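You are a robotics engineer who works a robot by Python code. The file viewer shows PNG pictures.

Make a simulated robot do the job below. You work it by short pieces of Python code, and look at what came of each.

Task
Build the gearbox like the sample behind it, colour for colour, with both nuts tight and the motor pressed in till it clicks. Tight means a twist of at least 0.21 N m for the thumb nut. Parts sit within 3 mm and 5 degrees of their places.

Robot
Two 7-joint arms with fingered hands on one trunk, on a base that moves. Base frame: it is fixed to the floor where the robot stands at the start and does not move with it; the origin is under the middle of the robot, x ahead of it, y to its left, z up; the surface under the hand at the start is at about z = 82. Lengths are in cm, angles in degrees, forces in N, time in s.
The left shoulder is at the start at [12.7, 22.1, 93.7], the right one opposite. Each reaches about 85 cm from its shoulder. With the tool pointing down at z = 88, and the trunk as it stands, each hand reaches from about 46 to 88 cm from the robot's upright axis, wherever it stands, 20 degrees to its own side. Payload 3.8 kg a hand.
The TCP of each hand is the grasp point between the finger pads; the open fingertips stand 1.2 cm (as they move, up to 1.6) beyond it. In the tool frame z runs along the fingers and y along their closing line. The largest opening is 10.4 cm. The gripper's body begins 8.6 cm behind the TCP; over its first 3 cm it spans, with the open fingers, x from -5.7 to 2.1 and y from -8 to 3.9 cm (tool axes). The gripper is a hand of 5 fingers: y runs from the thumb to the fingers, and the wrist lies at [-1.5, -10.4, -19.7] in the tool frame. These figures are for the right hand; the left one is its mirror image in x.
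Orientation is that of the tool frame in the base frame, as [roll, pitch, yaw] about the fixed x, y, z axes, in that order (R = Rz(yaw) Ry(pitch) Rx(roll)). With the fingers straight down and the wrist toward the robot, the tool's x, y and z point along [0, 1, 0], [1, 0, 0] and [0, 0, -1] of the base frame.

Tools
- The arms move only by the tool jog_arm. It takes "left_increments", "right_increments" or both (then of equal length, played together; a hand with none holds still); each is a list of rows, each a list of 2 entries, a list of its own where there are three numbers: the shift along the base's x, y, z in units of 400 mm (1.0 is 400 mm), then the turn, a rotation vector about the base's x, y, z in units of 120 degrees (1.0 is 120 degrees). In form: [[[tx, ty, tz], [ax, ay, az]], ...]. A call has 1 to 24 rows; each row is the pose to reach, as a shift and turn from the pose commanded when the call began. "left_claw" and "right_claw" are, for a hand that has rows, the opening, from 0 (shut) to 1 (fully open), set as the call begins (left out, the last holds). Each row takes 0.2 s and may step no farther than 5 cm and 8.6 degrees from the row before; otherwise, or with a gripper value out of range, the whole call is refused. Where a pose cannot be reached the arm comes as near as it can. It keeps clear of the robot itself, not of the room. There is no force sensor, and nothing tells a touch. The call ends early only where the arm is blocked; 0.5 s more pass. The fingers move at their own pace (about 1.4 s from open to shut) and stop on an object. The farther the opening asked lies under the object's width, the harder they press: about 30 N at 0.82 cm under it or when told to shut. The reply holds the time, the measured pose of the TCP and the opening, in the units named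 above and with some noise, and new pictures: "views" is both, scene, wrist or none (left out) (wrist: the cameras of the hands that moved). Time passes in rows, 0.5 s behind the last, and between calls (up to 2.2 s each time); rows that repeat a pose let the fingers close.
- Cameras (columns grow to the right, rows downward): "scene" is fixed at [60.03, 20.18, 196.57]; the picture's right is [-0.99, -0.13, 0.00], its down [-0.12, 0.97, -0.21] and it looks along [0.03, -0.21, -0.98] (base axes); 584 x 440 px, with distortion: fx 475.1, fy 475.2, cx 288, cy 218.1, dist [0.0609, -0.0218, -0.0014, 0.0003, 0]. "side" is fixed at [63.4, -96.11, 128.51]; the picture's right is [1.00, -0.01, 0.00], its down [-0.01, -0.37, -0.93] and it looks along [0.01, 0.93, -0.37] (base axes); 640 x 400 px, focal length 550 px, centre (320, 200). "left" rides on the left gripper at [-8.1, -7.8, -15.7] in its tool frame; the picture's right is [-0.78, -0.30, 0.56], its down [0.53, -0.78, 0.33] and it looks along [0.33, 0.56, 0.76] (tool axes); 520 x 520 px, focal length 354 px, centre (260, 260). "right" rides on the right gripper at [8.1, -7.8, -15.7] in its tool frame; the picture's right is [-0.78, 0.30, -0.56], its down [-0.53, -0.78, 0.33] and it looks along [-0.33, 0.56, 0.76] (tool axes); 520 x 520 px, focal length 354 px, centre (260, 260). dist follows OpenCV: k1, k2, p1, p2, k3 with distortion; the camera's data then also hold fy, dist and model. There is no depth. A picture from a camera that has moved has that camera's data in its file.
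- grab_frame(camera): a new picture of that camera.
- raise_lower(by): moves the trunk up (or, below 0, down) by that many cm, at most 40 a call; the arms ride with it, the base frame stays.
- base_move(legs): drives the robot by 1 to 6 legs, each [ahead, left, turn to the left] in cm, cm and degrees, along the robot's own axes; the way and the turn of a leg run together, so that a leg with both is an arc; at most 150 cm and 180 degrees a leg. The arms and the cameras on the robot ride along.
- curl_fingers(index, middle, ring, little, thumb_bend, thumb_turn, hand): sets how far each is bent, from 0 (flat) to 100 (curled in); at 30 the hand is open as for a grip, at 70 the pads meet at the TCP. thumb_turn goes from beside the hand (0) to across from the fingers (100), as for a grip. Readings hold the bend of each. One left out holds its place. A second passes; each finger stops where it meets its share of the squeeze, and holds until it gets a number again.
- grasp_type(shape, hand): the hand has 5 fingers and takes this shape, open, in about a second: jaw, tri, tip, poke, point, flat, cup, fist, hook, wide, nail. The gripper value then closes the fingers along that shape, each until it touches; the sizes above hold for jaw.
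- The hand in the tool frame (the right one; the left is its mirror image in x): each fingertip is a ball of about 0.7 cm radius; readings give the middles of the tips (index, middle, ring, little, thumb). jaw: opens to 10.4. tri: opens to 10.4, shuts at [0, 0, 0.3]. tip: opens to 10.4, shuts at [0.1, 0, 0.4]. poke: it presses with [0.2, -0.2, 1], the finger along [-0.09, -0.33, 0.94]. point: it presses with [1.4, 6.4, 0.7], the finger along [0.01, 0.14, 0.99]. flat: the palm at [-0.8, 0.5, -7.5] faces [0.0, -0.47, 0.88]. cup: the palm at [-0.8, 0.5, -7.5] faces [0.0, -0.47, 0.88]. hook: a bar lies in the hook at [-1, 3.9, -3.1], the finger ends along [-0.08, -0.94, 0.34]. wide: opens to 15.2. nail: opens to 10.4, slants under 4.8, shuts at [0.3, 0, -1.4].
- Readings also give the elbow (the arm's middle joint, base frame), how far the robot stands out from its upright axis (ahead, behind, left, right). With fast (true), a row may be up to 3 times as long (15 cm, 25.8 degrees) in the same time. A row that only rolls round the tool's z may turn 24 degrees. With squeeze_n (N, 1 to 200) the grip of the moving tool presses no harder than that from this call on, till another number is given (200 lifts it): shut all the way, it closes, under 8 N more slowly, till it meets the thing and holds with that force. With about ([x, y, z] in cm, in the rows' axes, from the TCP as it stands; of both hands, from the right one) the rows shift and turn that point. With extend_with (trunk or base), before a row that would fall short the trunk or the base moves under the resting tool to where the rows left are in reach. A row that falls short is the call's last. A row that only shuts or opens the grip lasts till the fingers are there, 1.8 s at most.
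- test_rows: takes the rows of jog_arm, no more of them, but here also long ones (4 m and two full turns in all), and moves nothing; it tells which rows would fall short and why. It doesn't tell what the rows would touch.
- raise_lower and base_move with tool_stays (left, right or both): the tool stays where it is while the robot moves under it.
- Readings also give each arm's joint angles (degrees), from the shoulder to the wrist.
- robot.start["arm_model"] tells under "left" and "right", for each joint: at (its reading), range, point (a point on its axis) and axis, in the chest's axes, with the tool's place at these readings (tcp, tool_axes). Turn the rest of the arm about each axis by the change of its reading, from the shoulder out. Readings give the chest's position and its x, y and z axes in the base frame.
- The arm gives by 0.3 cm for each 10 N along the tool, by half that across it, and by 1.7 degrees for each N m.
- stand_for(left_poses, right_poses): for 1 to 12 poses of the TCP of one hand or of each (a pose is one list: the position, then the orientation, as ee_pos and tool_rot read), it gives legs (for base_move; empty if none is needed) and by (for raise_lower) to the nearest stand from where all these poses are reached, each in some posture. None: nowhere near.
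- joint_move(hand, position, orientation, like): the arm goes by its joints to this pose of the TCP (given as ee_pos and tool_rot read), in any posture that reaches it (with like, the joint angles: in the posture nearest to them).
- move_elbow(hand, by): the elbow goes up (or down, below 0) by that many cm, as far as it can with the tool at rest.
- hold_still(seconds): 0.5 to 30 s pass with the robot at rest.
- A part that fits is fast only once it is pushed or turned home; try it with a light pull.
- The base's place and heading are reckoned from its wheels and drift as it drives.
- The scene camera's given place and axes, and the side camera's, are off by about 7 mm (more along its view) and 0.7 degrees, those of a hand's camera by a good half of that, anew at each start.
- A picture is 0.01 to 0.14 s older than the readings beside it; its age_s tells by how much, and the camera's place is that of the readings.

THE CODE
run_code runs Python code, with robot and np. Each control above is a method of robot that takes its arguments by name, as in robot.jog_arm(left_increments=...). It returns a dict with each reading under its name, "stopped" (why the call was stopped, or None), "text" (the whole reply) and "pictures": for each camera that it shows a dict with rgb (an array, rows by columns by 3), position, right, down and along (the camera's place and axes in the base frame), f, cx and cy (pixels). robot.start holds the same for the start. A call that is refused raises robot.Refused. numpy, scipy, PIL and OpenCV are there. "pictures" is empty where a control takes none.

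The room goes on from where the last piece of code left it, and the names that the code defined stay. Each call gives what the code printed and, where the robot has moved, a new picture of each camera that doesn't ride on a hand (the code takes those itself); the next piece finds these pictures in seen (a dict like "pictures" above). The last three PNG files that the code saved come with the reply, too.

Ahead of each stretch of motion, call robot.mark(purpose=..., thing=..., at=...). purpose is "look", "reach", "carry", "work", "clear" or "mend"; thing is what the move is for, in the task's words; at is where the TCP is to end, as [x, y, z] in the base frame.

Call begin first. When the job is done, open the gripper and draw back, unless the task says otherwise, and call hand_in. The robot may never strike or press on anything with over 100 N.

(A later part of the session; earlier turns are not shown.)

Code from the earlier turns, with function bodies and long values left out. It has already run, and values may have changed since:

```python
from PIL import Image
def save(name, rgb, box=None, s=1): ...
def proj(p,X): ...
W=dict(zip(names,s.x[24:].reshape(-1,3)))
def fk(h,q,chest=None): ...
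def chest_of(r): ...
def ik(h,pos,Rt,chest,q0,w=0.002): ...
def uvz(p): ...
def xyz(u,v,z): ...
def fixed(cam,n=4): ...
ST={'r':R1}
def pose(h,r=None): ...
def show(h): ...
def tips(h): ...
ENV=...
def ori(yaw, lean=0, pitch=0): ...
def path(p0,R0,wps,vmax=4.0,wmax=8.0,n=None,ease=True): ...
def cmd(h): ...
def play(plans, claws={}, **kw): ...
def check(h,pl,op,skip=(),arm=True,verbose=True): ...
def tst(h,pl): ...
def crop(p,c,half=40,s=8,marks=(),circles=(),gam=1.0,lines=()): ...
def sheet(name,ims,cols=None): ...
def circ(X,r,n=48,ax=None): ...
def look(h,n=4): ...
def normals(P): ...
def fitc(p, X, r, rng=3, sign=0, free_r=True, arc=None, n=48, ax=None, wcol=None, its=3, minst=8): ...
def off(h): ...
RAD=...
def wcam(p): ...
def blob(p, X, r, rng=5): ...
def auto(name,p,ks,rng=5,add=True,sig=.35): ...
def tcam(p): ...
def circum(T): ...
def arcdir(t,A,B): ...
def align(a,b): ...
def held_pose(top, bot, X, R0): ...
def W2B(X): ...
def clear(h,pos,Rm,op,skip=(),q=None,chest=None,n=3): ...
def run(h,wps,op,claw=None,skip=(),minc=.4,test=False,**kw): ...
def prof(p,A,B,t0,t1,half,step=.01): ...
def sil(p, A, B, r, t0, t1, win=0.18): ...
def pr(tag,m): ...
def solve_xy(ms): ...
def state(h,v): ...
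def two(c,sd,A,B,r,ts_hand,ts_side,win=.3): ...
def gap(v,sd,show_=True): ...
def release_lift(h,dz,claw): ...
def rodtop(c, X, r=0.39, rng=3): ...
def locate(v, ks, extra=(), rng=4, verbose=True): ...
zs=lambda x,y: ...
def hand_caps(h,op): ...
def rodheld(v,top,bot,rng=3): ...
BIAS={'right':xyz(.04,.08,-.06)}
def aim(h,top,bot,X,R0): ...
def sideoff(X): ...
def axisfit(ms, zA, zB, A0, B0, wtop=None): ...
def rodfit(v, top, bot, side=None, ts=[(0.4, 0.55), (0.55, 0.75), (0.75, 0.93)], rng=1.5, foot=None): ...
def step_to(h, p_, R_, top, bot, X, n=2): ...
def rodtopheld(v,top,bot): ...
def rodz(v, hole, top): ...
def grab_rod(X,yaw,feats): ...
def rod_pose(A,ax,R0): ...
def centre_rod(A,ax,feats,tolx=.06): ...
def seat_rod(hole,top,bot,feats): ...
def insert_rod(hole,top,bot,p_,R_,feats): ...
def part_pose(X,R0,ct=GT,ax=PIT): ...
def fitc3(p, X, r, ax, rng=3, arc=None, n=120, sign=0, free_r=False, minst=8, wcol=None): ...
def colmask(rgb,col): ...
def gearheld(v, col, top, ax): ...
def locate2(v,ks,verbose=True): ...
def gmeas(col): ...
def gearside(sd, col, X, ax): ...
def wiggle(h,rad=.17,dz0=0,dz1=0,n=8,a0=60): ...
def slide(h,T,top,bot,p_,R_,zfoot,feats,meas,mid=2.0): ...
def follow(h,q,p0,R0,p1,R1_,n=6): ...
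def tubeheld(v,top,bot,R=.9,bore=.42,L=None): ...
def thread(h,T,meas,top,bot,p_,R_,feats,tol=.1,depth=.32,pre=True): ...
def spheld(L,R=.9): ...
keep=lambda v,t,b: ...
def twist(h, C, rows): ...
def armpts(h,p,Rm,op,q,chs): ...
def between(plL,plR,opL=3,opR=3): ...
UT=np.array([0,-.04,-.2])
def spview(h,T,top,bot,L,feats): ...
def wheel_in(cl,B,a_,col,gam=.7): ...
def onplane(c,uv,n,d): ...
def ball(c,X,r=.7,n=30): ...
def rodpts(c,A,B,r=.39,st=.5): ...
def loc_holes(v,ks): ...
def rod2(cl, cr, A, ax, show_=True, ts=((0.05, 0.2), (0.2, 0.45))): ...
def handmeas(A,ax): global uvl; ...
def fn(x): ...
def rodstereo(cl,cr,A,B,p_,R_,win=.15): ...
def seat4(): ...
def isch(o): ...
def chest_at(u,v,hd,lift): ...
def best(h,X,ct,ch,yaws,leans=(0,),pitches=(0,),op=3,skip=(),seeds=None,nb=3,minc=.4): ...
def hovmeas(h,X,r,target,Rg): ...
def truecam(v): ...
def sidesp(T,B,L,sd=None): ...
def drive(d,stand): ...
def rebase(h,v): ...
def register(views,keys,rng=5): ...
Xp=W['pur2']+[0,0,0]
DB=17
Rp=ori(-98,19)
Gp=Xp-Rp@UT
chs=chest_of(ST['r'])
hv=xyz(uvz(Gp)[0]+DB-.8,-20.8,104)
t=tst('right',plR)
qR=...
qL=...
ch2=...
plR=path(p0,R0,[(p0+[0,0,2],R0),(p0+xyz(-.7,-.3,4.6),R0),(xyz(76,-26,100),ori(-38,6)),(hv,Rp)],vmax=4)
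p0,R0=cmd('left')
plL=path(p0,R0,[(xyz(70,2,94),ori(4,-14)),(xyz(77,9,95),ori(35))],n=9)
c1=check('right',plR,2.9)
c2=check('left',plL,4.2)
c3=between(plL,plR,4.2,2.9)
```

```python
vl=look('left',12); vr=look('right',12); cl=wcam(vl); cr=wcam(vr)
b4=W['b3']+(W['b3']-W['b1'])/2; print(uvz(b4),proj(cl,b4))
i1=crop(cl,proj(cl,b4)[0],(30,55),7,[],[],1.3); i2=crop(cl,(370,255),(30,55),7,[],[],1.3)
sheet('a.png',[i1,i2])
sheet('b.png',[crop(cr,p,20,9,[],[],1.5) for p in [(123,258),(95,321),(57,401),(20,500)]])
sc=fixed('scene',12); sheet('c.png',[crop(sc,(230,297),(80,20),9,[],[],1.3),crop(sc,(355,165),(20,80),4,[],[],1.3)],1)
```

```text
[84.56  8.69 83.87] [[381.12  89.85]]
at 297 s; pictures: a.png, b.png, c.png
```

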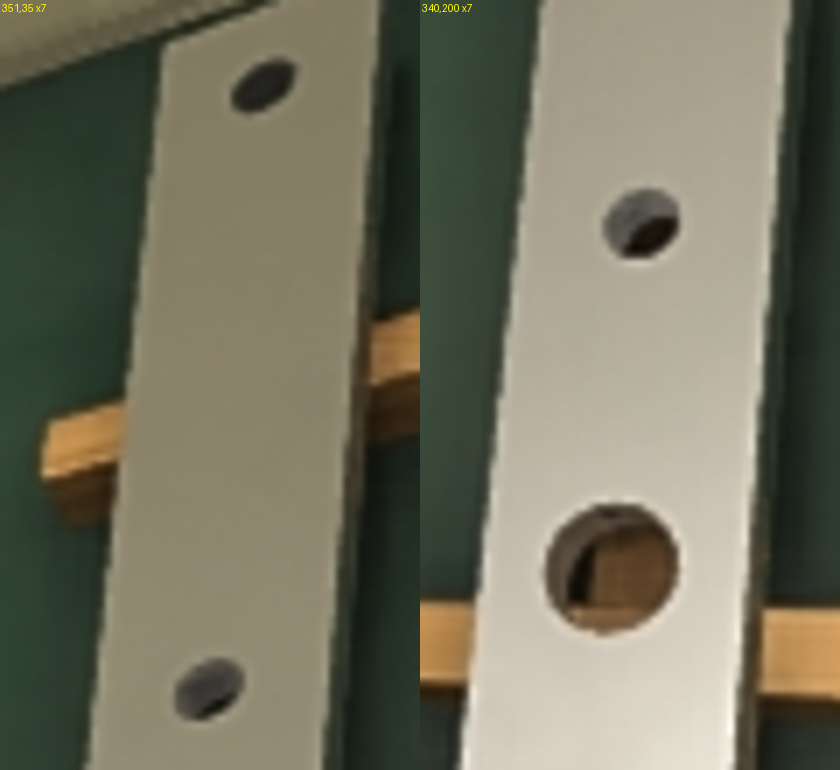

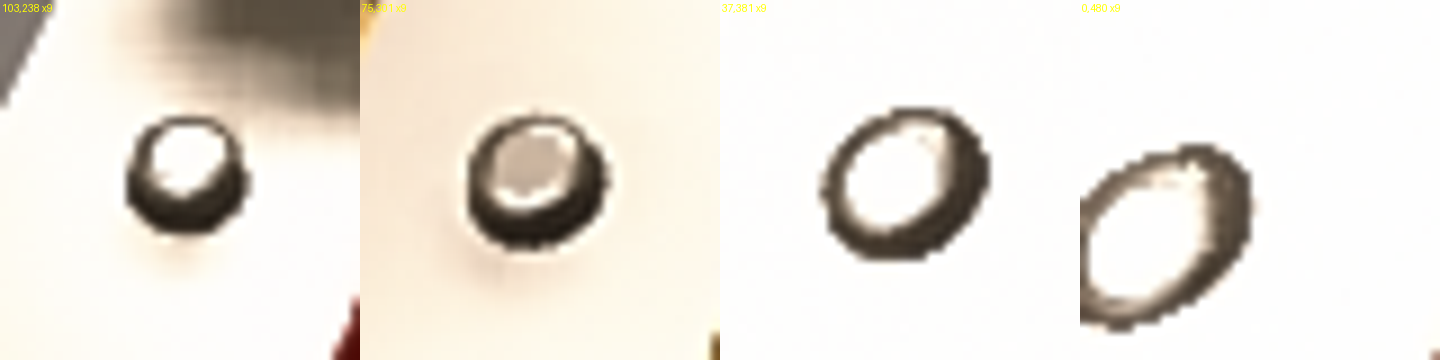

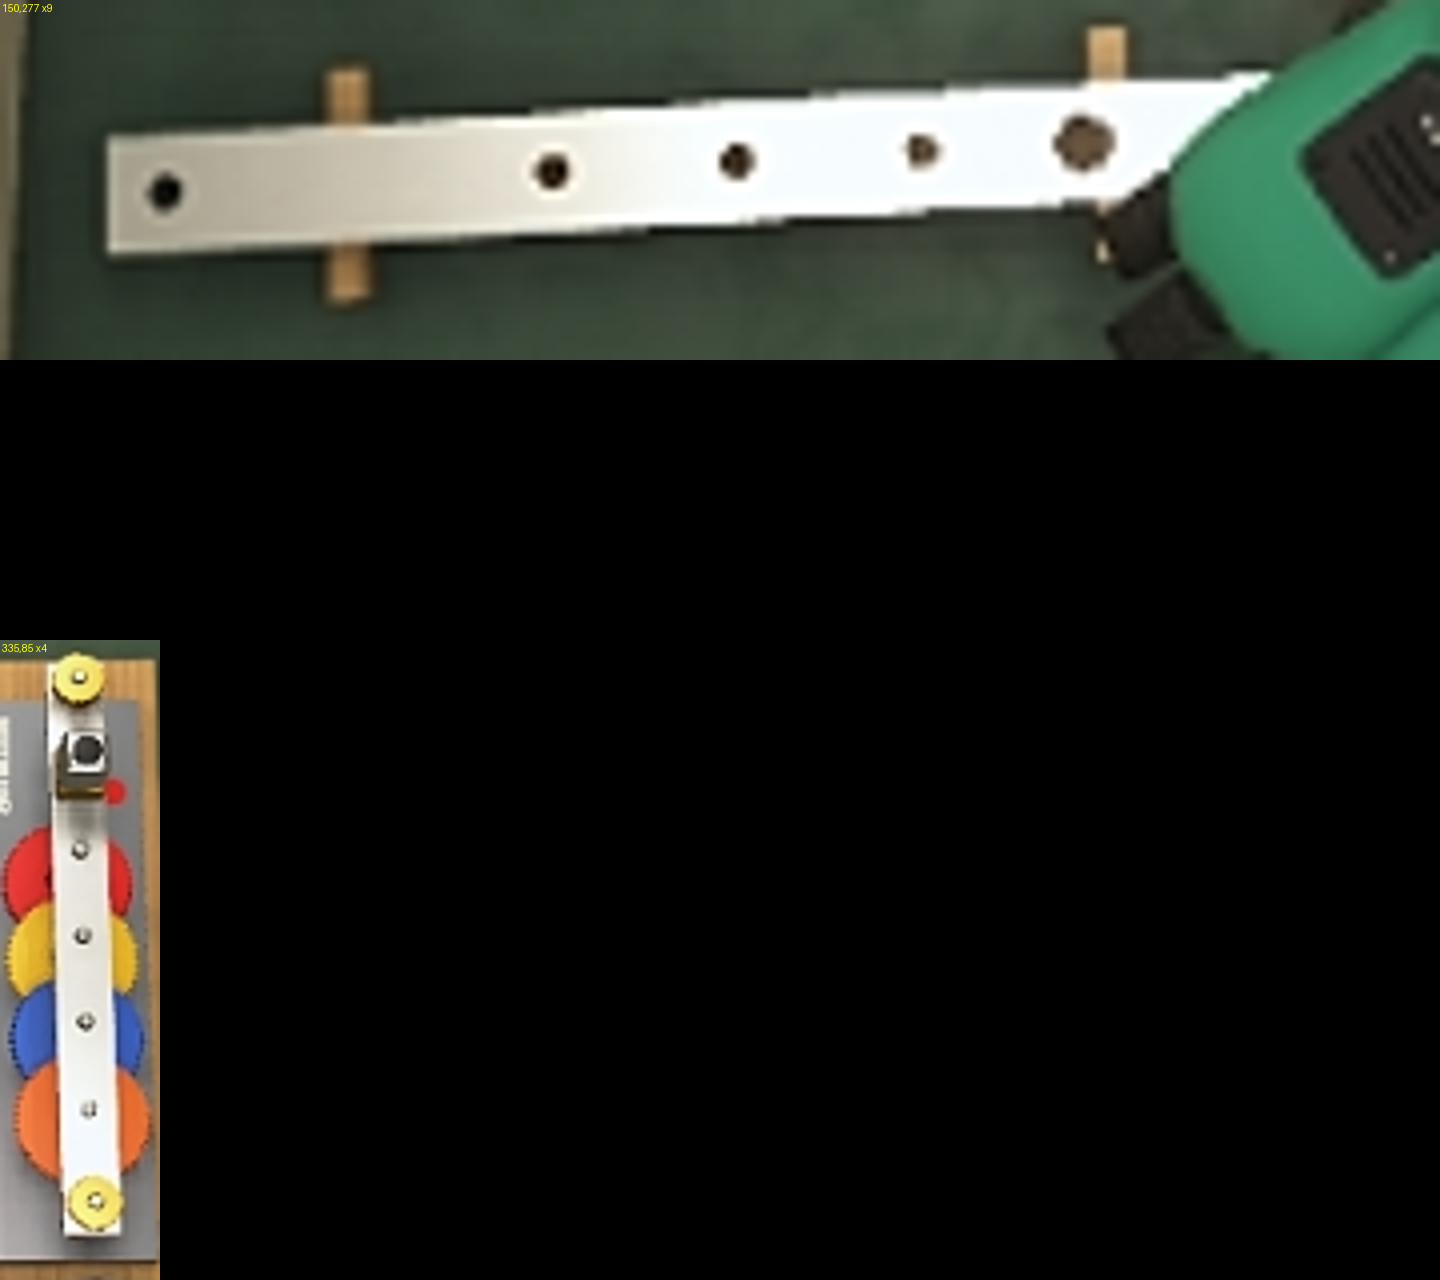

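```python
register([vl,vr],['nut2','nut1','b0','b1','b2','b3','b5','pur2'])
rebase('left',vl); rebase('right',vr); cr=wcam(vr)
fp=fitc(cr,blob(cr,W['pur2'],.42,5),.42,sign=1,rng=1.5,minst=2); print(uvz(fp['X']),fp['r'])
UT2=np.array([0,0,-.15]); Gp=fp['X']-Rp@UT2-BIAS['right']*.7
p0,R0=cmd('right'); plR=path(p0,R0,[(Gp+xyz(-1,.3,11),Rp),(Gp+xyz(-.6,0,2.6),Rp)],vmax=3.5)
c1=check('right',plR,3); t=tst('right',plR+[(Gp,Rp)]); c3=between([cmd('left')],plR,4,3)
if c1>1.2 and 'every row' in t['text'] and c3>4:
    play({'right':plR}); show('right')
    vr,cr,fp,pr_,Rr_=hovmeas('right',fp['X'],.42,Gp,Rp)
    save('b.png',vr['rgb'],s=2)
    sheet('a.png',[crop(cr,fp['uv']+[10,-10],70,5,[fp['uv']],[fp['pts'],proj(cr,circ(fp['X'],.9,30)),proj(cr,circ(fp['X']-[0,0,1.8],.9,30))],.7)])
```

```text
stand [0.05 0.13 0.  ] ['nut2', 'nut1', 'b0', 'b1', 'b2', 'b3', 'b5', 'pur2']
left cam tcp - reading [ 0.1   0.24 -0.13] [-0.03 -0.06 -0.01]
right cam tcp - reading [0.03 0.07 0.05] [-0.01 -0.01 -0.06]
[ 37.83 -22.22  83.67] 0.42198828042800923
rows 6 ik err 0.0 q end [ 145.   18. -119.  139.  -72.   94.   29.] worst [(1.96, 'pur2', 'thumb', 5), (2.7, 'block', 'index', 4), (2.88, 'block', 'index', 3)]
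every row is in reach
between arms (14.0, 'wrist', 'cam', 1)
right t 298.3 uvz [ 37.17 -22.28  86.05] rot [-180.0, -19.0, -0.4] open 3.1 elbow uvz [ 35.11 -37.55 123.34] q [145.2, 18.2, -119.9, 139.4, -72.2, 94.0, 29.4]
part [ 37.86 -22.25  83.67] was [ 37.83 -22.22  83.67] r 0.432 rms 0.04 tcp-cmd [ 0.   -0.06 -0.18]
at 298 s; pictures: scene, side, b.png, a.png
```

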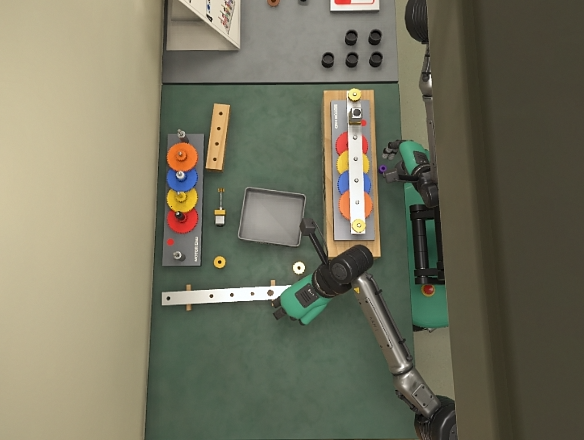

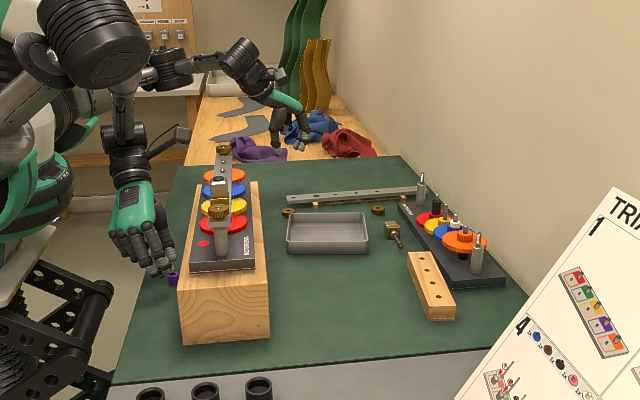

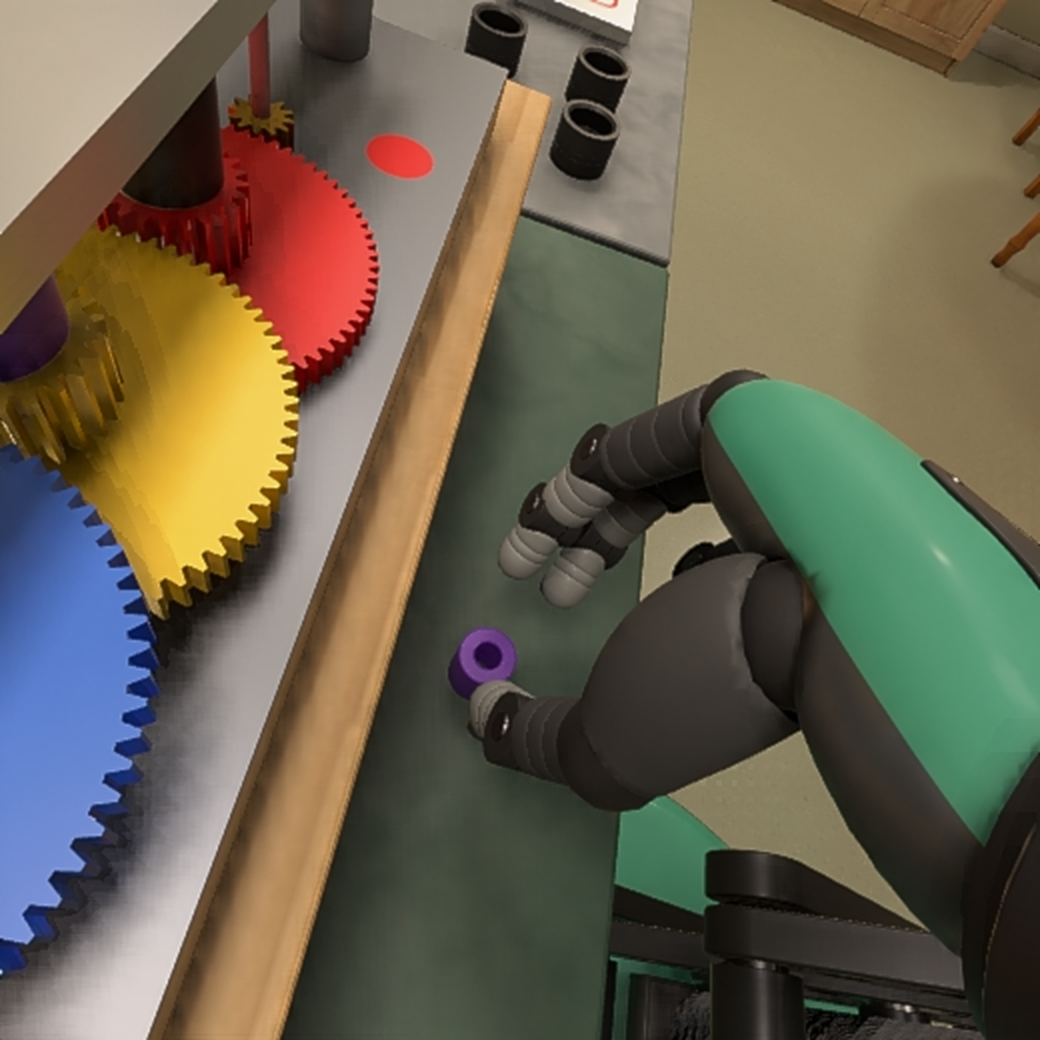

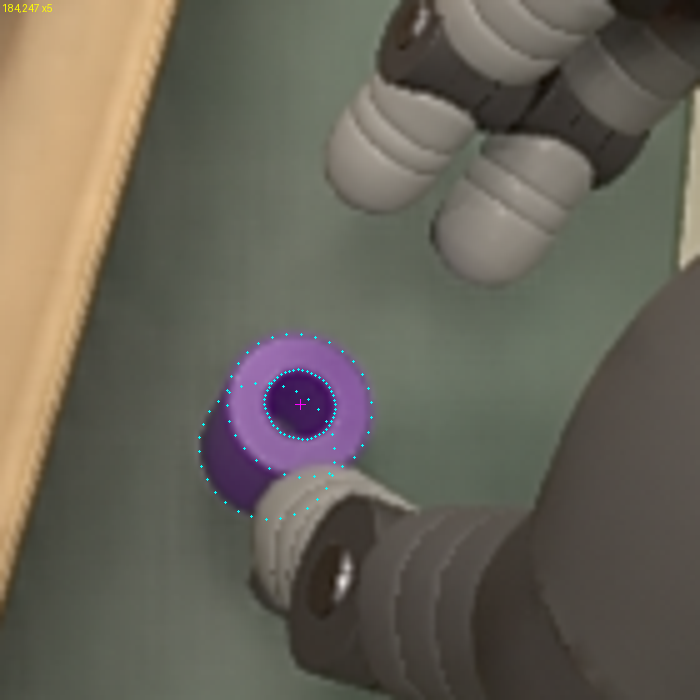

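```python
UT2=np.array([.1,-.02,-.05]); p0,R0=cmd('right'); tg=p0+(fp['X']-Rr_@UT2)-pr_+[0,0,-.05]
print(clear('right',tg,R0,3,('pur2','table')))
play({'right':path(p0,R0,[(np.r_[tg[:2],p0[2]-1.2],R0),(tg,R0)],n=4)})
v=look('right',4); t=tcam(v); axP=R0.T@np.array([0,0,-1.])
f2=fitc(t,blob(t,UT2,.42,5),.42,sign=1,rng=1.5,minst=2,ax=axP); print('in tool',f2['X'],f2['r'])
if np.abs(f2['X'][:2]-UT2[:2]).max()<.25:
    play({'right':[cmd('right')]},{'right':0},squeeze_n=7); tips('right')
v=look('right',6); topR,botR,im=spheld(1.8)(v,f2['X'],f2['X']+axP*1.8)
t=tcam(v); sd=fixed('side',8)
sheet('a.png',[crop(t,proj(t,topR)[0],35,9,[],[proj(t,circ(topR,.9,30,botR-topR)),proj(t,circ(botR,.9,30,botR-topR))],.8),crop(sd,proj(sd,fp['X'])[0]+[0,-5],26,12,[],[],.8)])
```

```text
[(2.0, 'block', 'index'), (2.76, 'sbridge', 'cam'), (3.3, 'splate', 'index')]
in tool [ 0.12  0.08 -0.05] 0.4281766239909421
[[0.85, 1.03, 0.4], [-1.01, 0.94, 0.47], [-2.52, -0.72, -5.99], [-3.63, -0.83, -6.58], [0.04, -1.46, 0.19]] [67.0, 68.0, 98.0, 99.0, 63.0, 100.0]
top [ 0.11 -0.06 -0.05] foot [-0.43 -0.17  1.66] tilt [-17.12  -3.65] rms 0.17 0.21 11
at 301 s; pictures: scene, side, a.png
```

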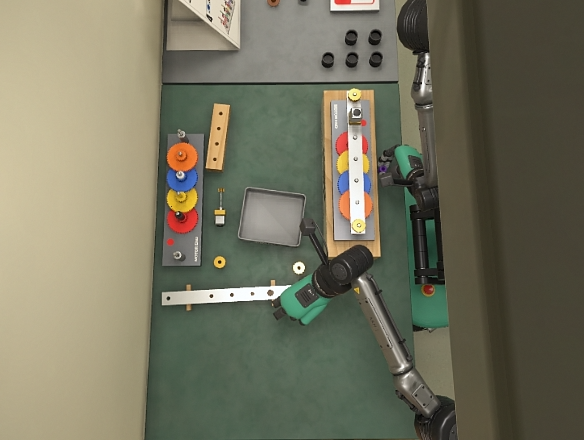

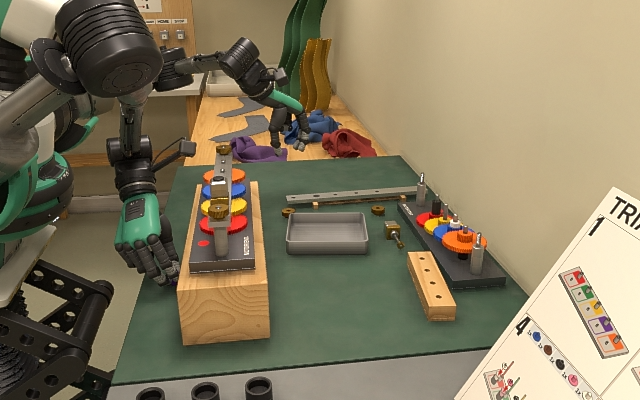

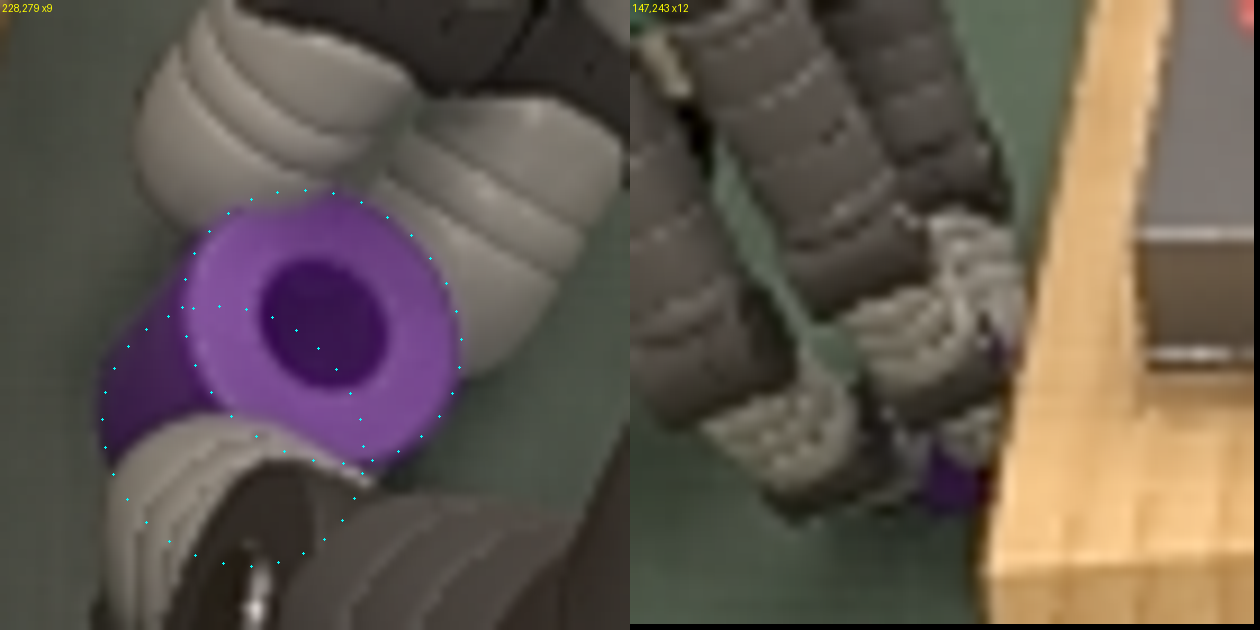

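```python
ENV.pop('pur2',None); T2=W['t2']
robot.mark(purpose='carry',thing='purple spacer',at=(T2+[0,0,-1.4]).tolist())
p0,R0=cmd('right'); plR=path(p0,R0,[(p0+xyz(-.3,0,1.5),R0),(p0+xyz(-1,.5,10),R0),(xyz(37.4,-20.8,104),R0)],vmax=3.4)
if check('right',plR,1.2,skip=('table',))>1.2 and 'every row' in tst('right',plR)['text']:
    play({'right':plR}); show('right'); tips('right')
    v=look('right',6); topR,botR,im=spheld(1.8)(v,topR,botR)
    T=np.array(ST['r']['right_fingertips'])
    if (T[0,1]+T[1,1])/2-T[4,1]>1.9 and np.linalg.norm(pose('right')[0]-plR[-1][0])<.7:
        drive(DB,5)
        vl=look('left',6); vr=look('right',6); register([vl,vr],['nut2','nut1','b0','b1','b2','b3','b5','o1','o2','o3']); rebase('left',vl); rebase('right',vr)
        topR,botR,im=spheld(1.8)(vr,topR,botR); t=tcam(vr)
        sheet('a.png',[Image.fromarray(vl['rgb'].astype(np.uint8)),crop(t,proj(t,topR)[0],29,9,[],[proj(t,circ(topR,.9,30,botR-topR)),proj(t,circ(botR,.9,30,botR-topR))],.8)])
```

```text
rows 7 ik err 0.0 q end [ 161.   27. -102.  127.  -53.  115.   11.] worst [(2.25, 'block', 'index', 0), (2.65, 'block', 'index', 1), (3.36, 'block', 'index', 2)]
every row is in reach
right t 303.0 uvz [ 37.03 -20.96 103.94] rot [-179.8, -19.0, -0.4] open 1.11 elbow uvz [ 28.2  -42.1  127.66] q [160.1, 27.6, -101.4, 127.8, -52.5, 115.2, 11.8]
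[[0.85, 1.03, 0.4], [-1.01, 0.94, 0.47], [-2.56, -0.53, -6.58], [-3.71, -0.63, -6.98], [0.04, -1.46, 0.19]] [67.0, 68.0, 100.0, 100.0, 64.0, 100.0]
top [ 0.11 -0.12 -0.05] foot [-0.43 -0.25  1.66] tilt [-17.13  -4.37] rms 0.1 0.62 10
time_s: 305.4
base [ 5.44 -8.12  7.5 ] [21.72 -5.77  7.5 ]
left reading-cmd [ 0.26 -0.45  0.1 ] [0.03 0.06 0.01]
right reading-cmd [ 0.06 -0.23 -0.29] [-0.   -0.1   0.15]
stand [0.14 0.11 0.  ] ['nut1', 'b1', 'b2', 'b3', 'b5', 'o2', 'o3']
left cam tcp - reading [ 0.13  0.4  -0.08] [ 0.12 -0.03 -0.02]
right cam tcp - reading [0.19 0.09 0.15] [ 0.02  0.02 -0.05]
top [ 0.11 -0.11 -0.05] foot [-0.44 -0.4   1.64] tilt [-17.38  -8.98] rms 0.12 0.68 8
at 305 s; pictures: scene, side, a.png
```

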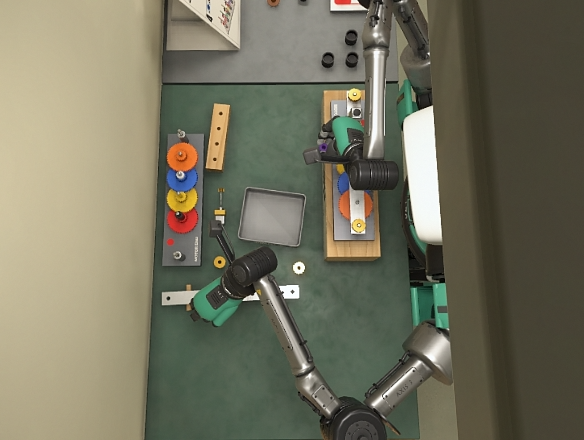

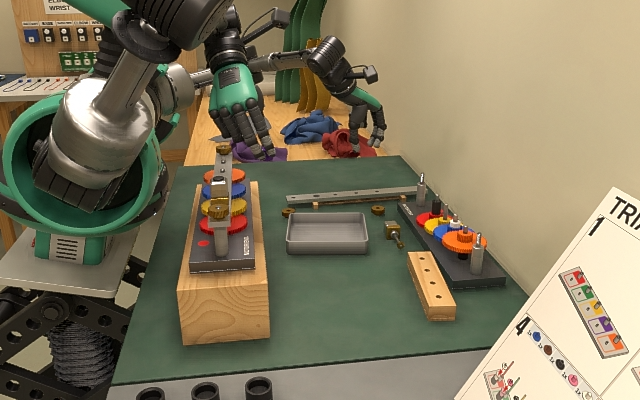

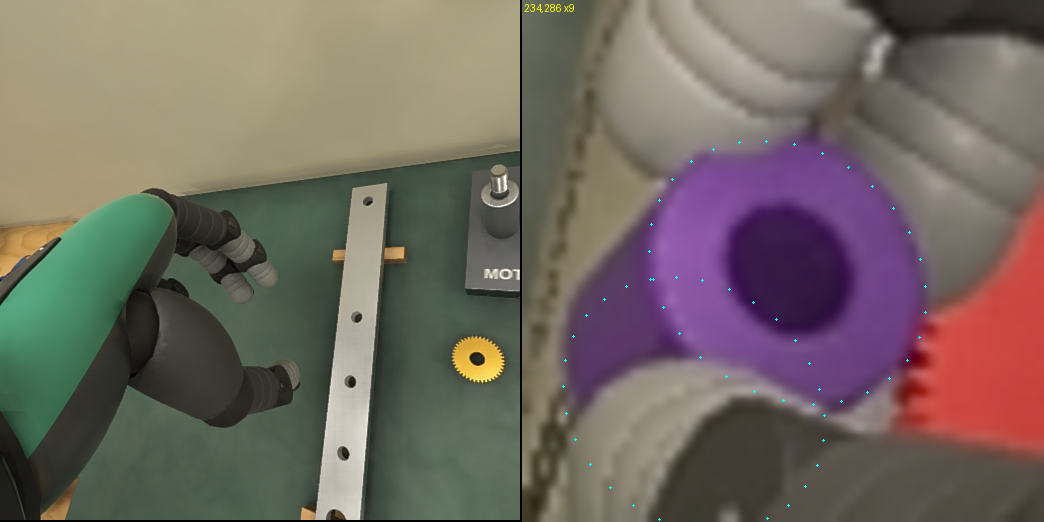

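```python
chs=chest_of(ST['r']); cl=wcam(vl)
for k in ['b1','b2','b3','b5','nut1']:
    f=fitc(cl,blob(cl,W[k],RAD[k],3),RAD[k],rng=1.5,minst=3); print(k,uvz(f['X']-W[k]),round(f['r'],3),round(f['rms'],2))
bd=(W['b5']-W['b0'])/np.linalg.norm(W['b5']-W['b0']); q_=uvz(bd); byaw=90+np.degrees(np.arctan2(q_[1],q_[0])); print('yaw',byaw,[round(float((W[k]-W['b0'])@bd),2) for k in ['bm','b1','b2','b3','b5']])
sdv=W['studB']-W['studA']; print(np.linalg.norm(sdv),[round(float(np.linalg.norm((W[k]-W['studA'])[:2])),2) for k in ['h1','h2','h3','h4']])
BT=np.array([0,-.03,-.05])   # middle of the bridge's top face, tool frame
BC=(W['b0']+W['b5'])/2+bd*.1; Gb,Rb=part_pose(BC,ori(byaw),BT); Gb=Gb-BIAS['left']*.7
axP=np.array([-.3,-.055,.952]); botR=topR+axP*1.8
pT,RT=aim('right',topR,botR,T2+[0,0,.7],ori(-8,17)); pS,RS_=aim('right',topR,botR,np.r_[T2[:2],87.1],ori(-8,17))
p0,R0=cmd('right')
plR=path(p0,R0,[(xyz(64,-21,102.5),ori(-68,18)),(xyz(82,-17,95.5),ori(-18,17)),(pT+[0,0,.7],RT),(pT,RT)],vmax=4)
p0,R0=cmd('left'); plL=path(p0,R0,[(Gb+[0,0,7],ori(byaw-15)),(Gb+[0,0,2.2],Rb)],n=12)
check('right',plR,1.1); check('left',plL,4.4); between(plL,plR+[(pS,RS_)],4.4,1.1); print(len(plR),clear('right',pS,RS_,2.7,('t2',)))
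tst('right',plR); t=tst('left',plL+[(Gb,Rb)])
```

```text
b1 [0.03 0.1  0.  ] 0.439 0.06
b2 [0.02 0.1  0.  ] 0.434 0.08
b3 [0.03 0.1  0.  ] 0.436 0.05
b5 [0.02 0.05 0.  ] 0.43 0.05
nut1 [-0.    0.08  0.  ] 0.418 0.06
yaw 92.2168456907785 [5.21, 9.44, 14.25, 19.04, 29.05]
28.992931797847433 [9.4, 14.19, 18.99, 23.79]
rows 13 ik err 0.0 q end [ 127.   34. -112.   93. -107.   51.  -97.] worst [(1.55, 't2', 'middle', 12), (2.68, 't2', 'middle', 11), (4.46, 't3', 'middle', 10)]
rows 12 ik err 0.0 q end [ 116.   27. -105.   90.   82. -115.  150.] worst [(1.18, 'bridge', 'thumb', 11), (2.08, 'bridge', 'thumb', 10), (3.64, 'bridge', 'middle', 9)]
between arms (2.0, 'wrist', 'cam', 13)
13 [(0.8, 't3', 'ring'), (1.13, 'p2', 'middle'), (1.29, 'g3', 'middle')]
every row is in reach
every row is in reach
at 305 s; pictures: scene, side
```

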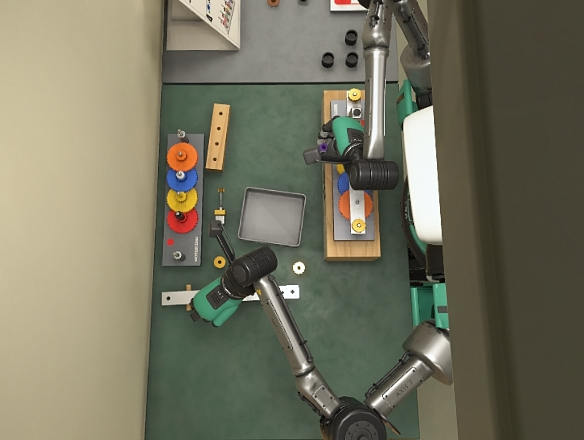

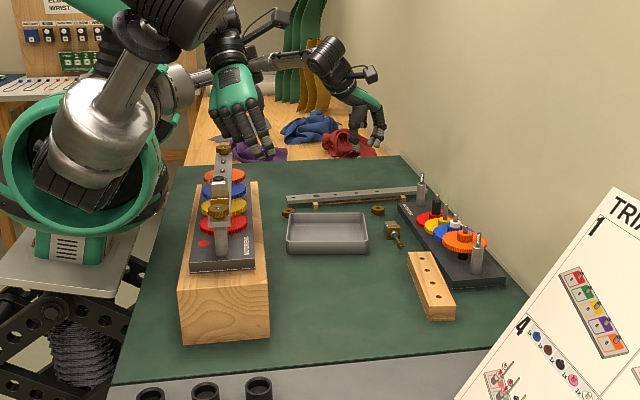

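```python
pT,RT=aim('right',topR,botR,T2+[0,0,.7],ori(4,17)); pS,RS_=aim('right',topR,botR,np.r_[T2[:2],87.1],ori(4,17))
p0,R0=cmd('right')
plR=path(p0,R0,[(xyz(64,-22.5,102.5),ori(-62,18)),(xyz(82,-18,95.5),ori(-8,17)),(pT+[0,0,.7],RT),(pT,RT)],vmax=4)
c1=check('right',plR,1.1); c3=between([cmd('left')],plR+[(pS,RS_)],4.4,1.1); print(clear('right',pS,RS_,2.7,('t2',)))
if c1>1 and c3>4 and 'every row' in tst('right',plR)['text']:
    play({'right':plR}); show('right')
    FR=['t1','dot','studA','t3']
    v=look('right',8); c,p_,R_=locate2(v,FR); t=tcam(v); topR=fitc(t,topR,.43,rng=2.5,ax=axP,minst=3,free_r=False)['X']; botR=topR+axP*1.8; B=p_+R_@botR; A=p_+R_@topR; print('foot',uvz(B-T2),topR)
    sd=fixed('side',10); ring2=lambda c_,A,B:[proj(c_,circ(B,.9,24,A-B)),proj(c_,circ(A,.9,24,A-B))]
    sheet('a.png',[crop(c,proj(c,B)[0],36,10,[proj(c,T2)[0]],ring2(c,A,B),.8),crop(sd,proj(sd,B)[0],18,20,[proj(sd,T2)[0]],ring2(sd,A,B),.8)]); save('b.png',v['rgb'])
```

```text
rows 15 ik err 0.0 q end [ 124.   37. -109.   90.  -99.   46. -117.] worst [(1.53, 't2', 'middle', 14), (2.38, 'wall', 'middle', 13), (4.01, 't3', 'middle', 12)]
between arms (5.7, 'cam', 'cam', 13)
[(0.79, 't3', 'ring'), (1.12, 'p2', 'middle'), (1.45, 'g3', 'middle')]
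every row is in reach
right t 309.0 uvz [ 86.82 -15.08  92.38] rot [176.6, -17.5, 102.4] open 1.08 elbow uvz [ 52.59 -46.36 112.6 ] q [123.7, 37.9, -107.4, 91.2, -99.6, 46.6, -117.2]
skip studA 0.3 [ 0.03 -0.09  0.  ]
skip t3 nan [0. 0. 0.]
located [ 86.94 -14.67  92.37] true-cmd [ 0.    0.38 -0.12] rot [ 0.19 -0.14 -0.04] res 0.08
foot [-0.12  0.26  0.64] [ 0.08 -0.15 -0.05]
at 309 s; pictures: scene, side, a.png, b.png
```

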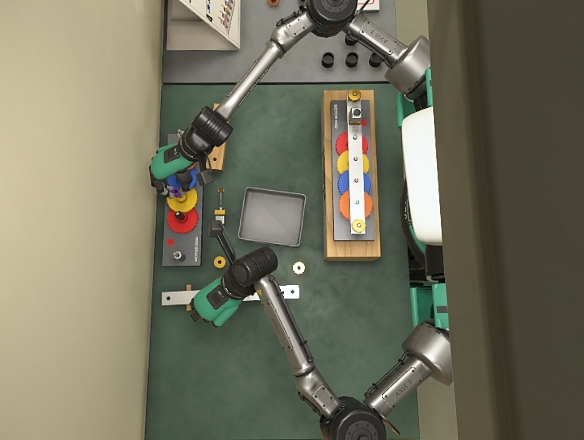

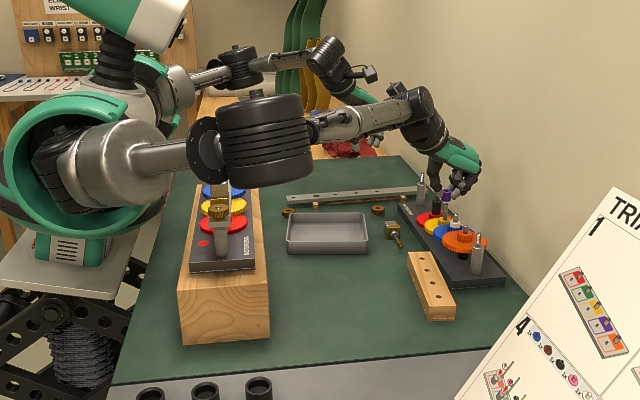

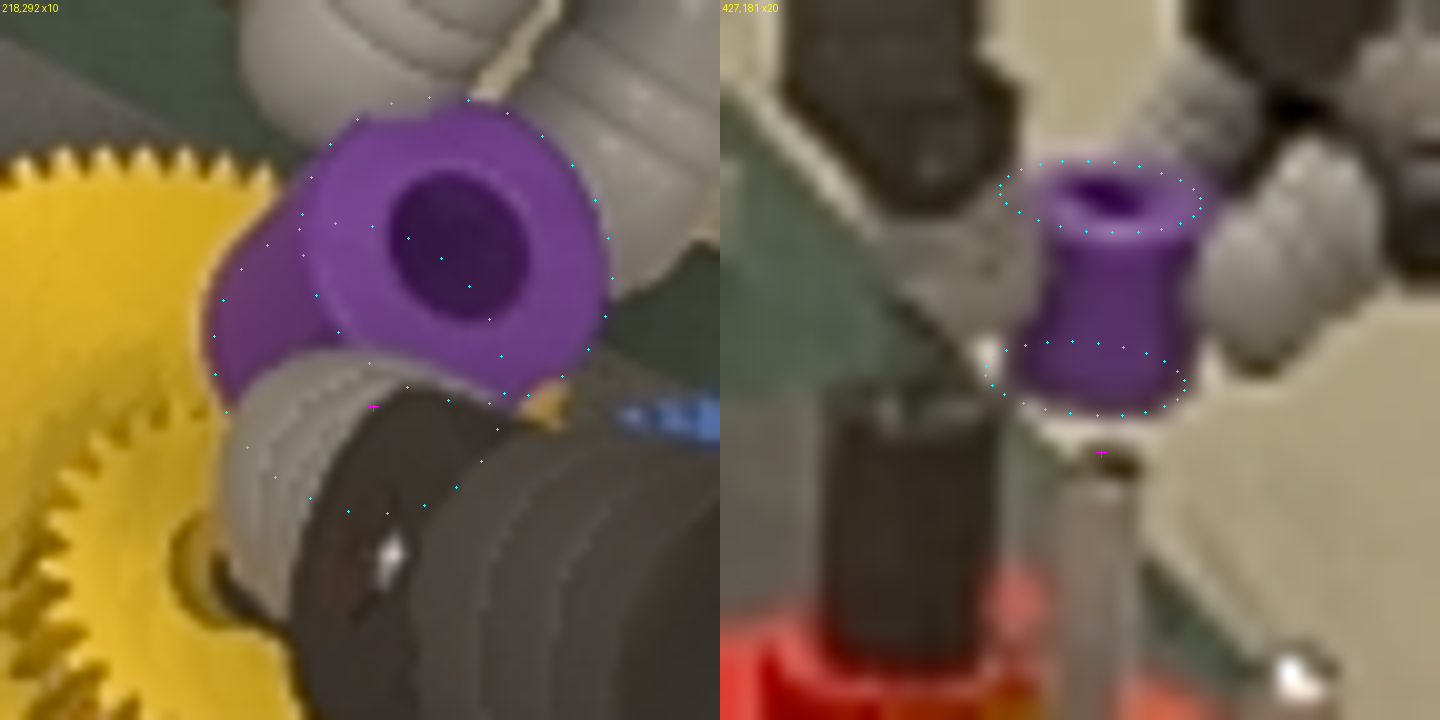

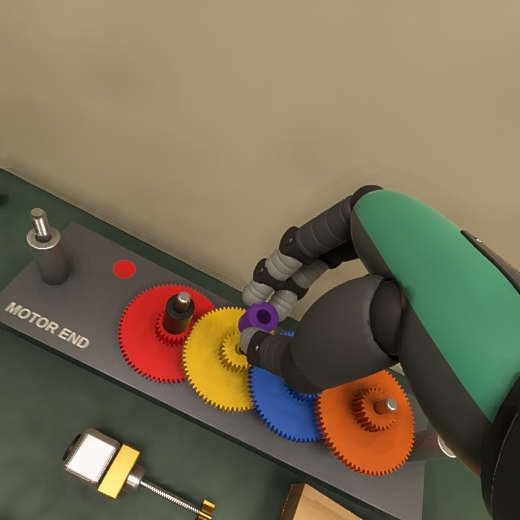

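```python
topR=topR+[-.02,.03,.05]; botR=botR+[.025,.12,.05]; axP=(botR-topR)/np.linalg.norm(botR-topR); print(axP)
def pview(T):
    global topR,botR
    v=look('right',8); c,p_,R_=locate2(v,['t1','dot','t4']); t=tcam(v); topR=fitc(t,topR,.43,rng=2.5,ax=axP,minst=3,free_r=False)['X']; botR=topR+axP*1.8; B=p_+R_@botR; A=p_+R_@topR; print('foot',uvz(B-T),topR)
    sd=fixed('side',10)
    sheet('a.png',[crop(c,proj(c,B)[0],36,10,[proj(c,T)[0]],ring2(c,A,B),.8),crop(sd,proj(sd,T)[0]+[0,-3],18,20,[proj(sd,T)[0]],ring2(sd,A,B),.8)]); return p_,R_
tg=step_to('right',p_,R_,topR,botR,T2+[0,0,.27]); play({'right':path(*cmd('right'),[tg],n=2)})
p_,R_=pview(T2)
```

```text
[-0.28 -0.01  0.96]
located [ 87.1  -14.89  92.13] true-cmd [ 0.07  0.41 -0.02] rot [ 0.18 -0.11  0.02] res 0.19
foot [0.07 0.02 0.36] [ 0.05 -0.12 -0.  ]
at 310 s; pictures: scene, side, a.png
```

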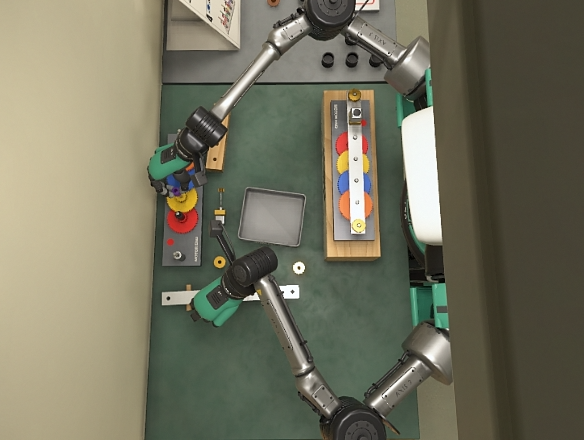

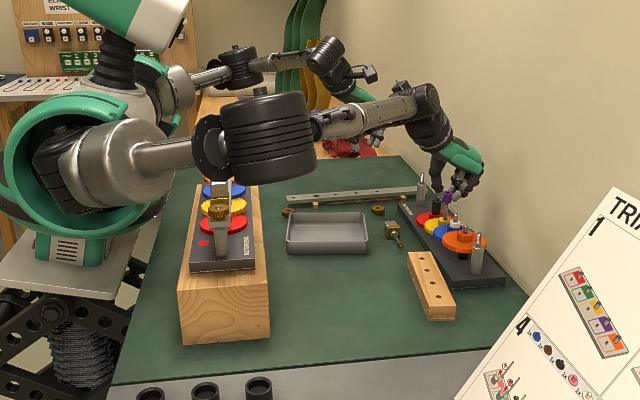

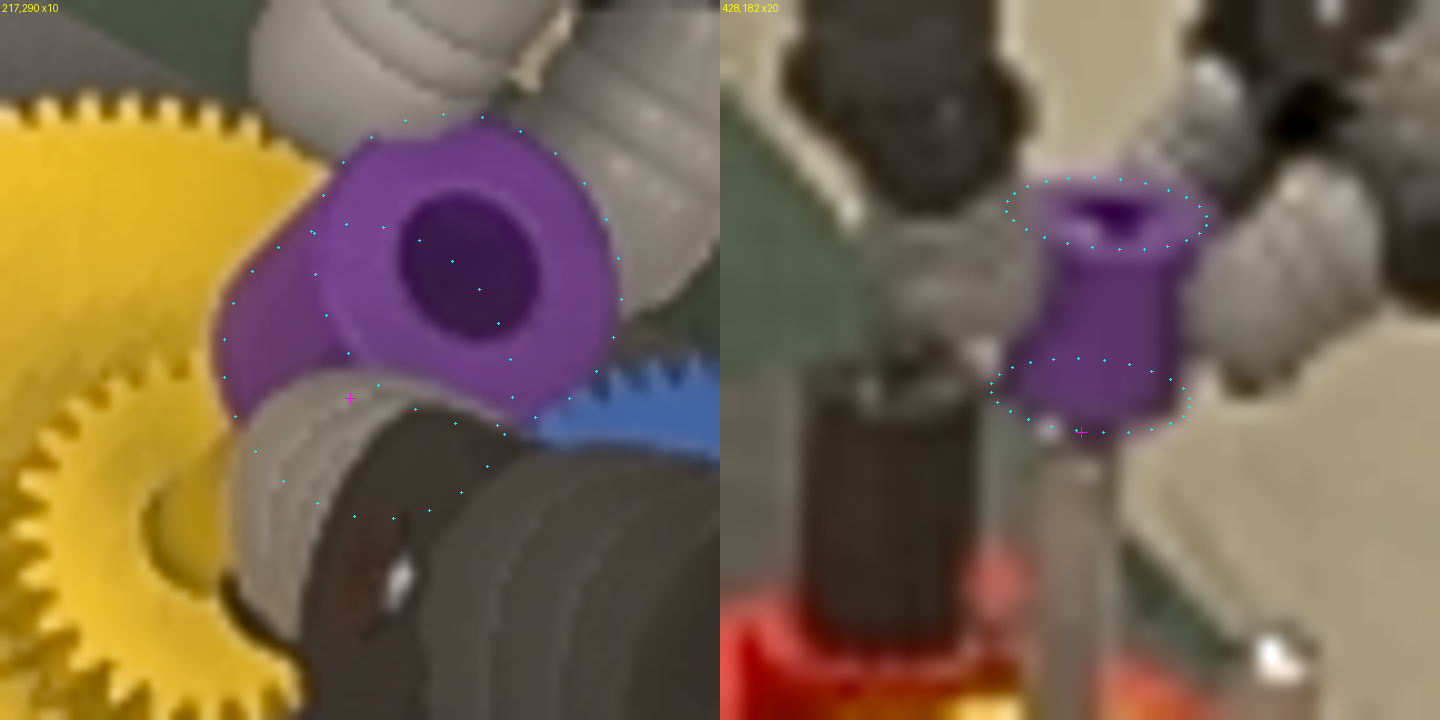

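```python
p0,R0=cmd('right')
play({'right':[(p0+xyz(-.08,-.06,-z),R0) for z in [.12,.25,.37,.49,.61,.73]]})
p_,R_=pview(T2)
```

```text
located [ 86.86 -15.06  91.41] true-cmd [-0.08  0.3  -0.01] rot [ 0.21 -0.24  0.15] res 0.24
foot [-0.06 -0.19 -0.38] [ 0.   -0.02 -0.  ]
at 312 s; pictures: scene, side, a.png
```

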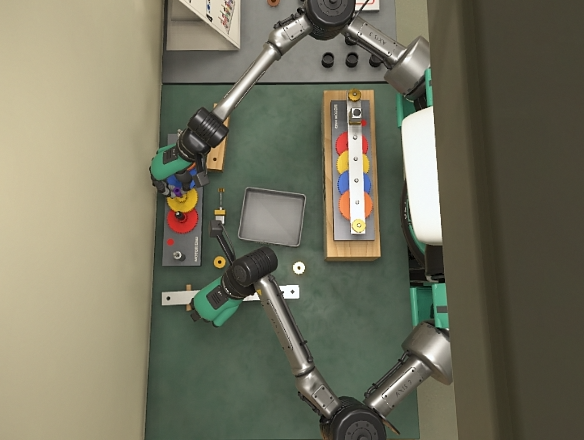

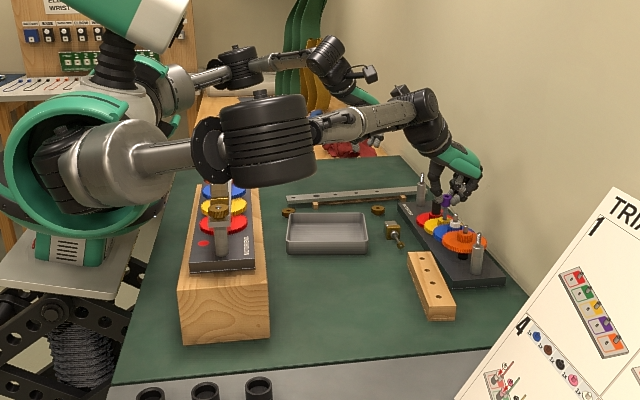

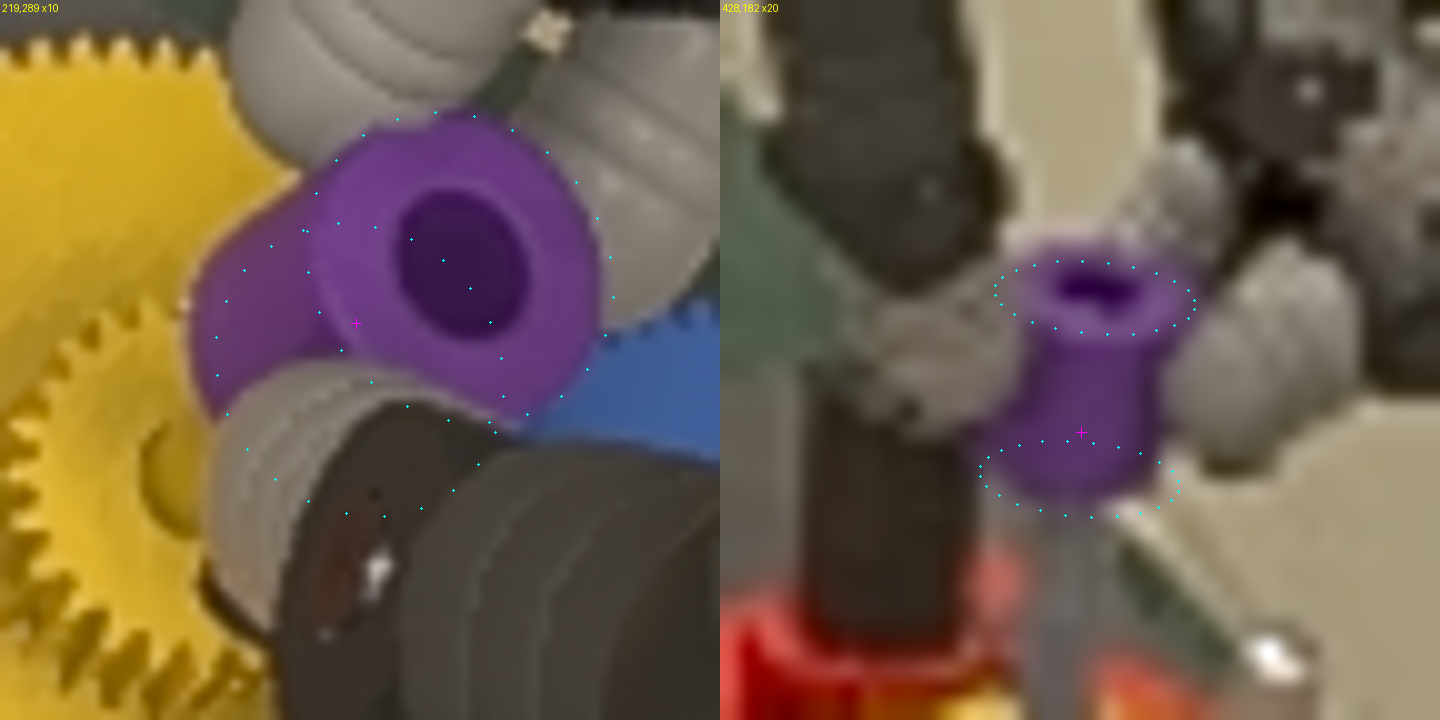

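```python
p0,R0=cmd('right')
play({'right':[(p0+xyz(.1*k,.14*k,-z),R0) for k,z in [(.8,.05),(1,.2),(1,.4),(1,.6)]]})
axP=np.array([-.24,-.02,.97]); p_,R_=pview(T2)
```

```text
located [ 87.03 -14.91  90.77] true-cmd [-0.02  0.31 -0.05] rot [ 0.18 -0.27  0.15] res 0.23
foot [ 0.08  0.05 -1.01] [ 0.02 -0.01 -0.  ]
at 314 s; pictures: scene, side, a.png
```

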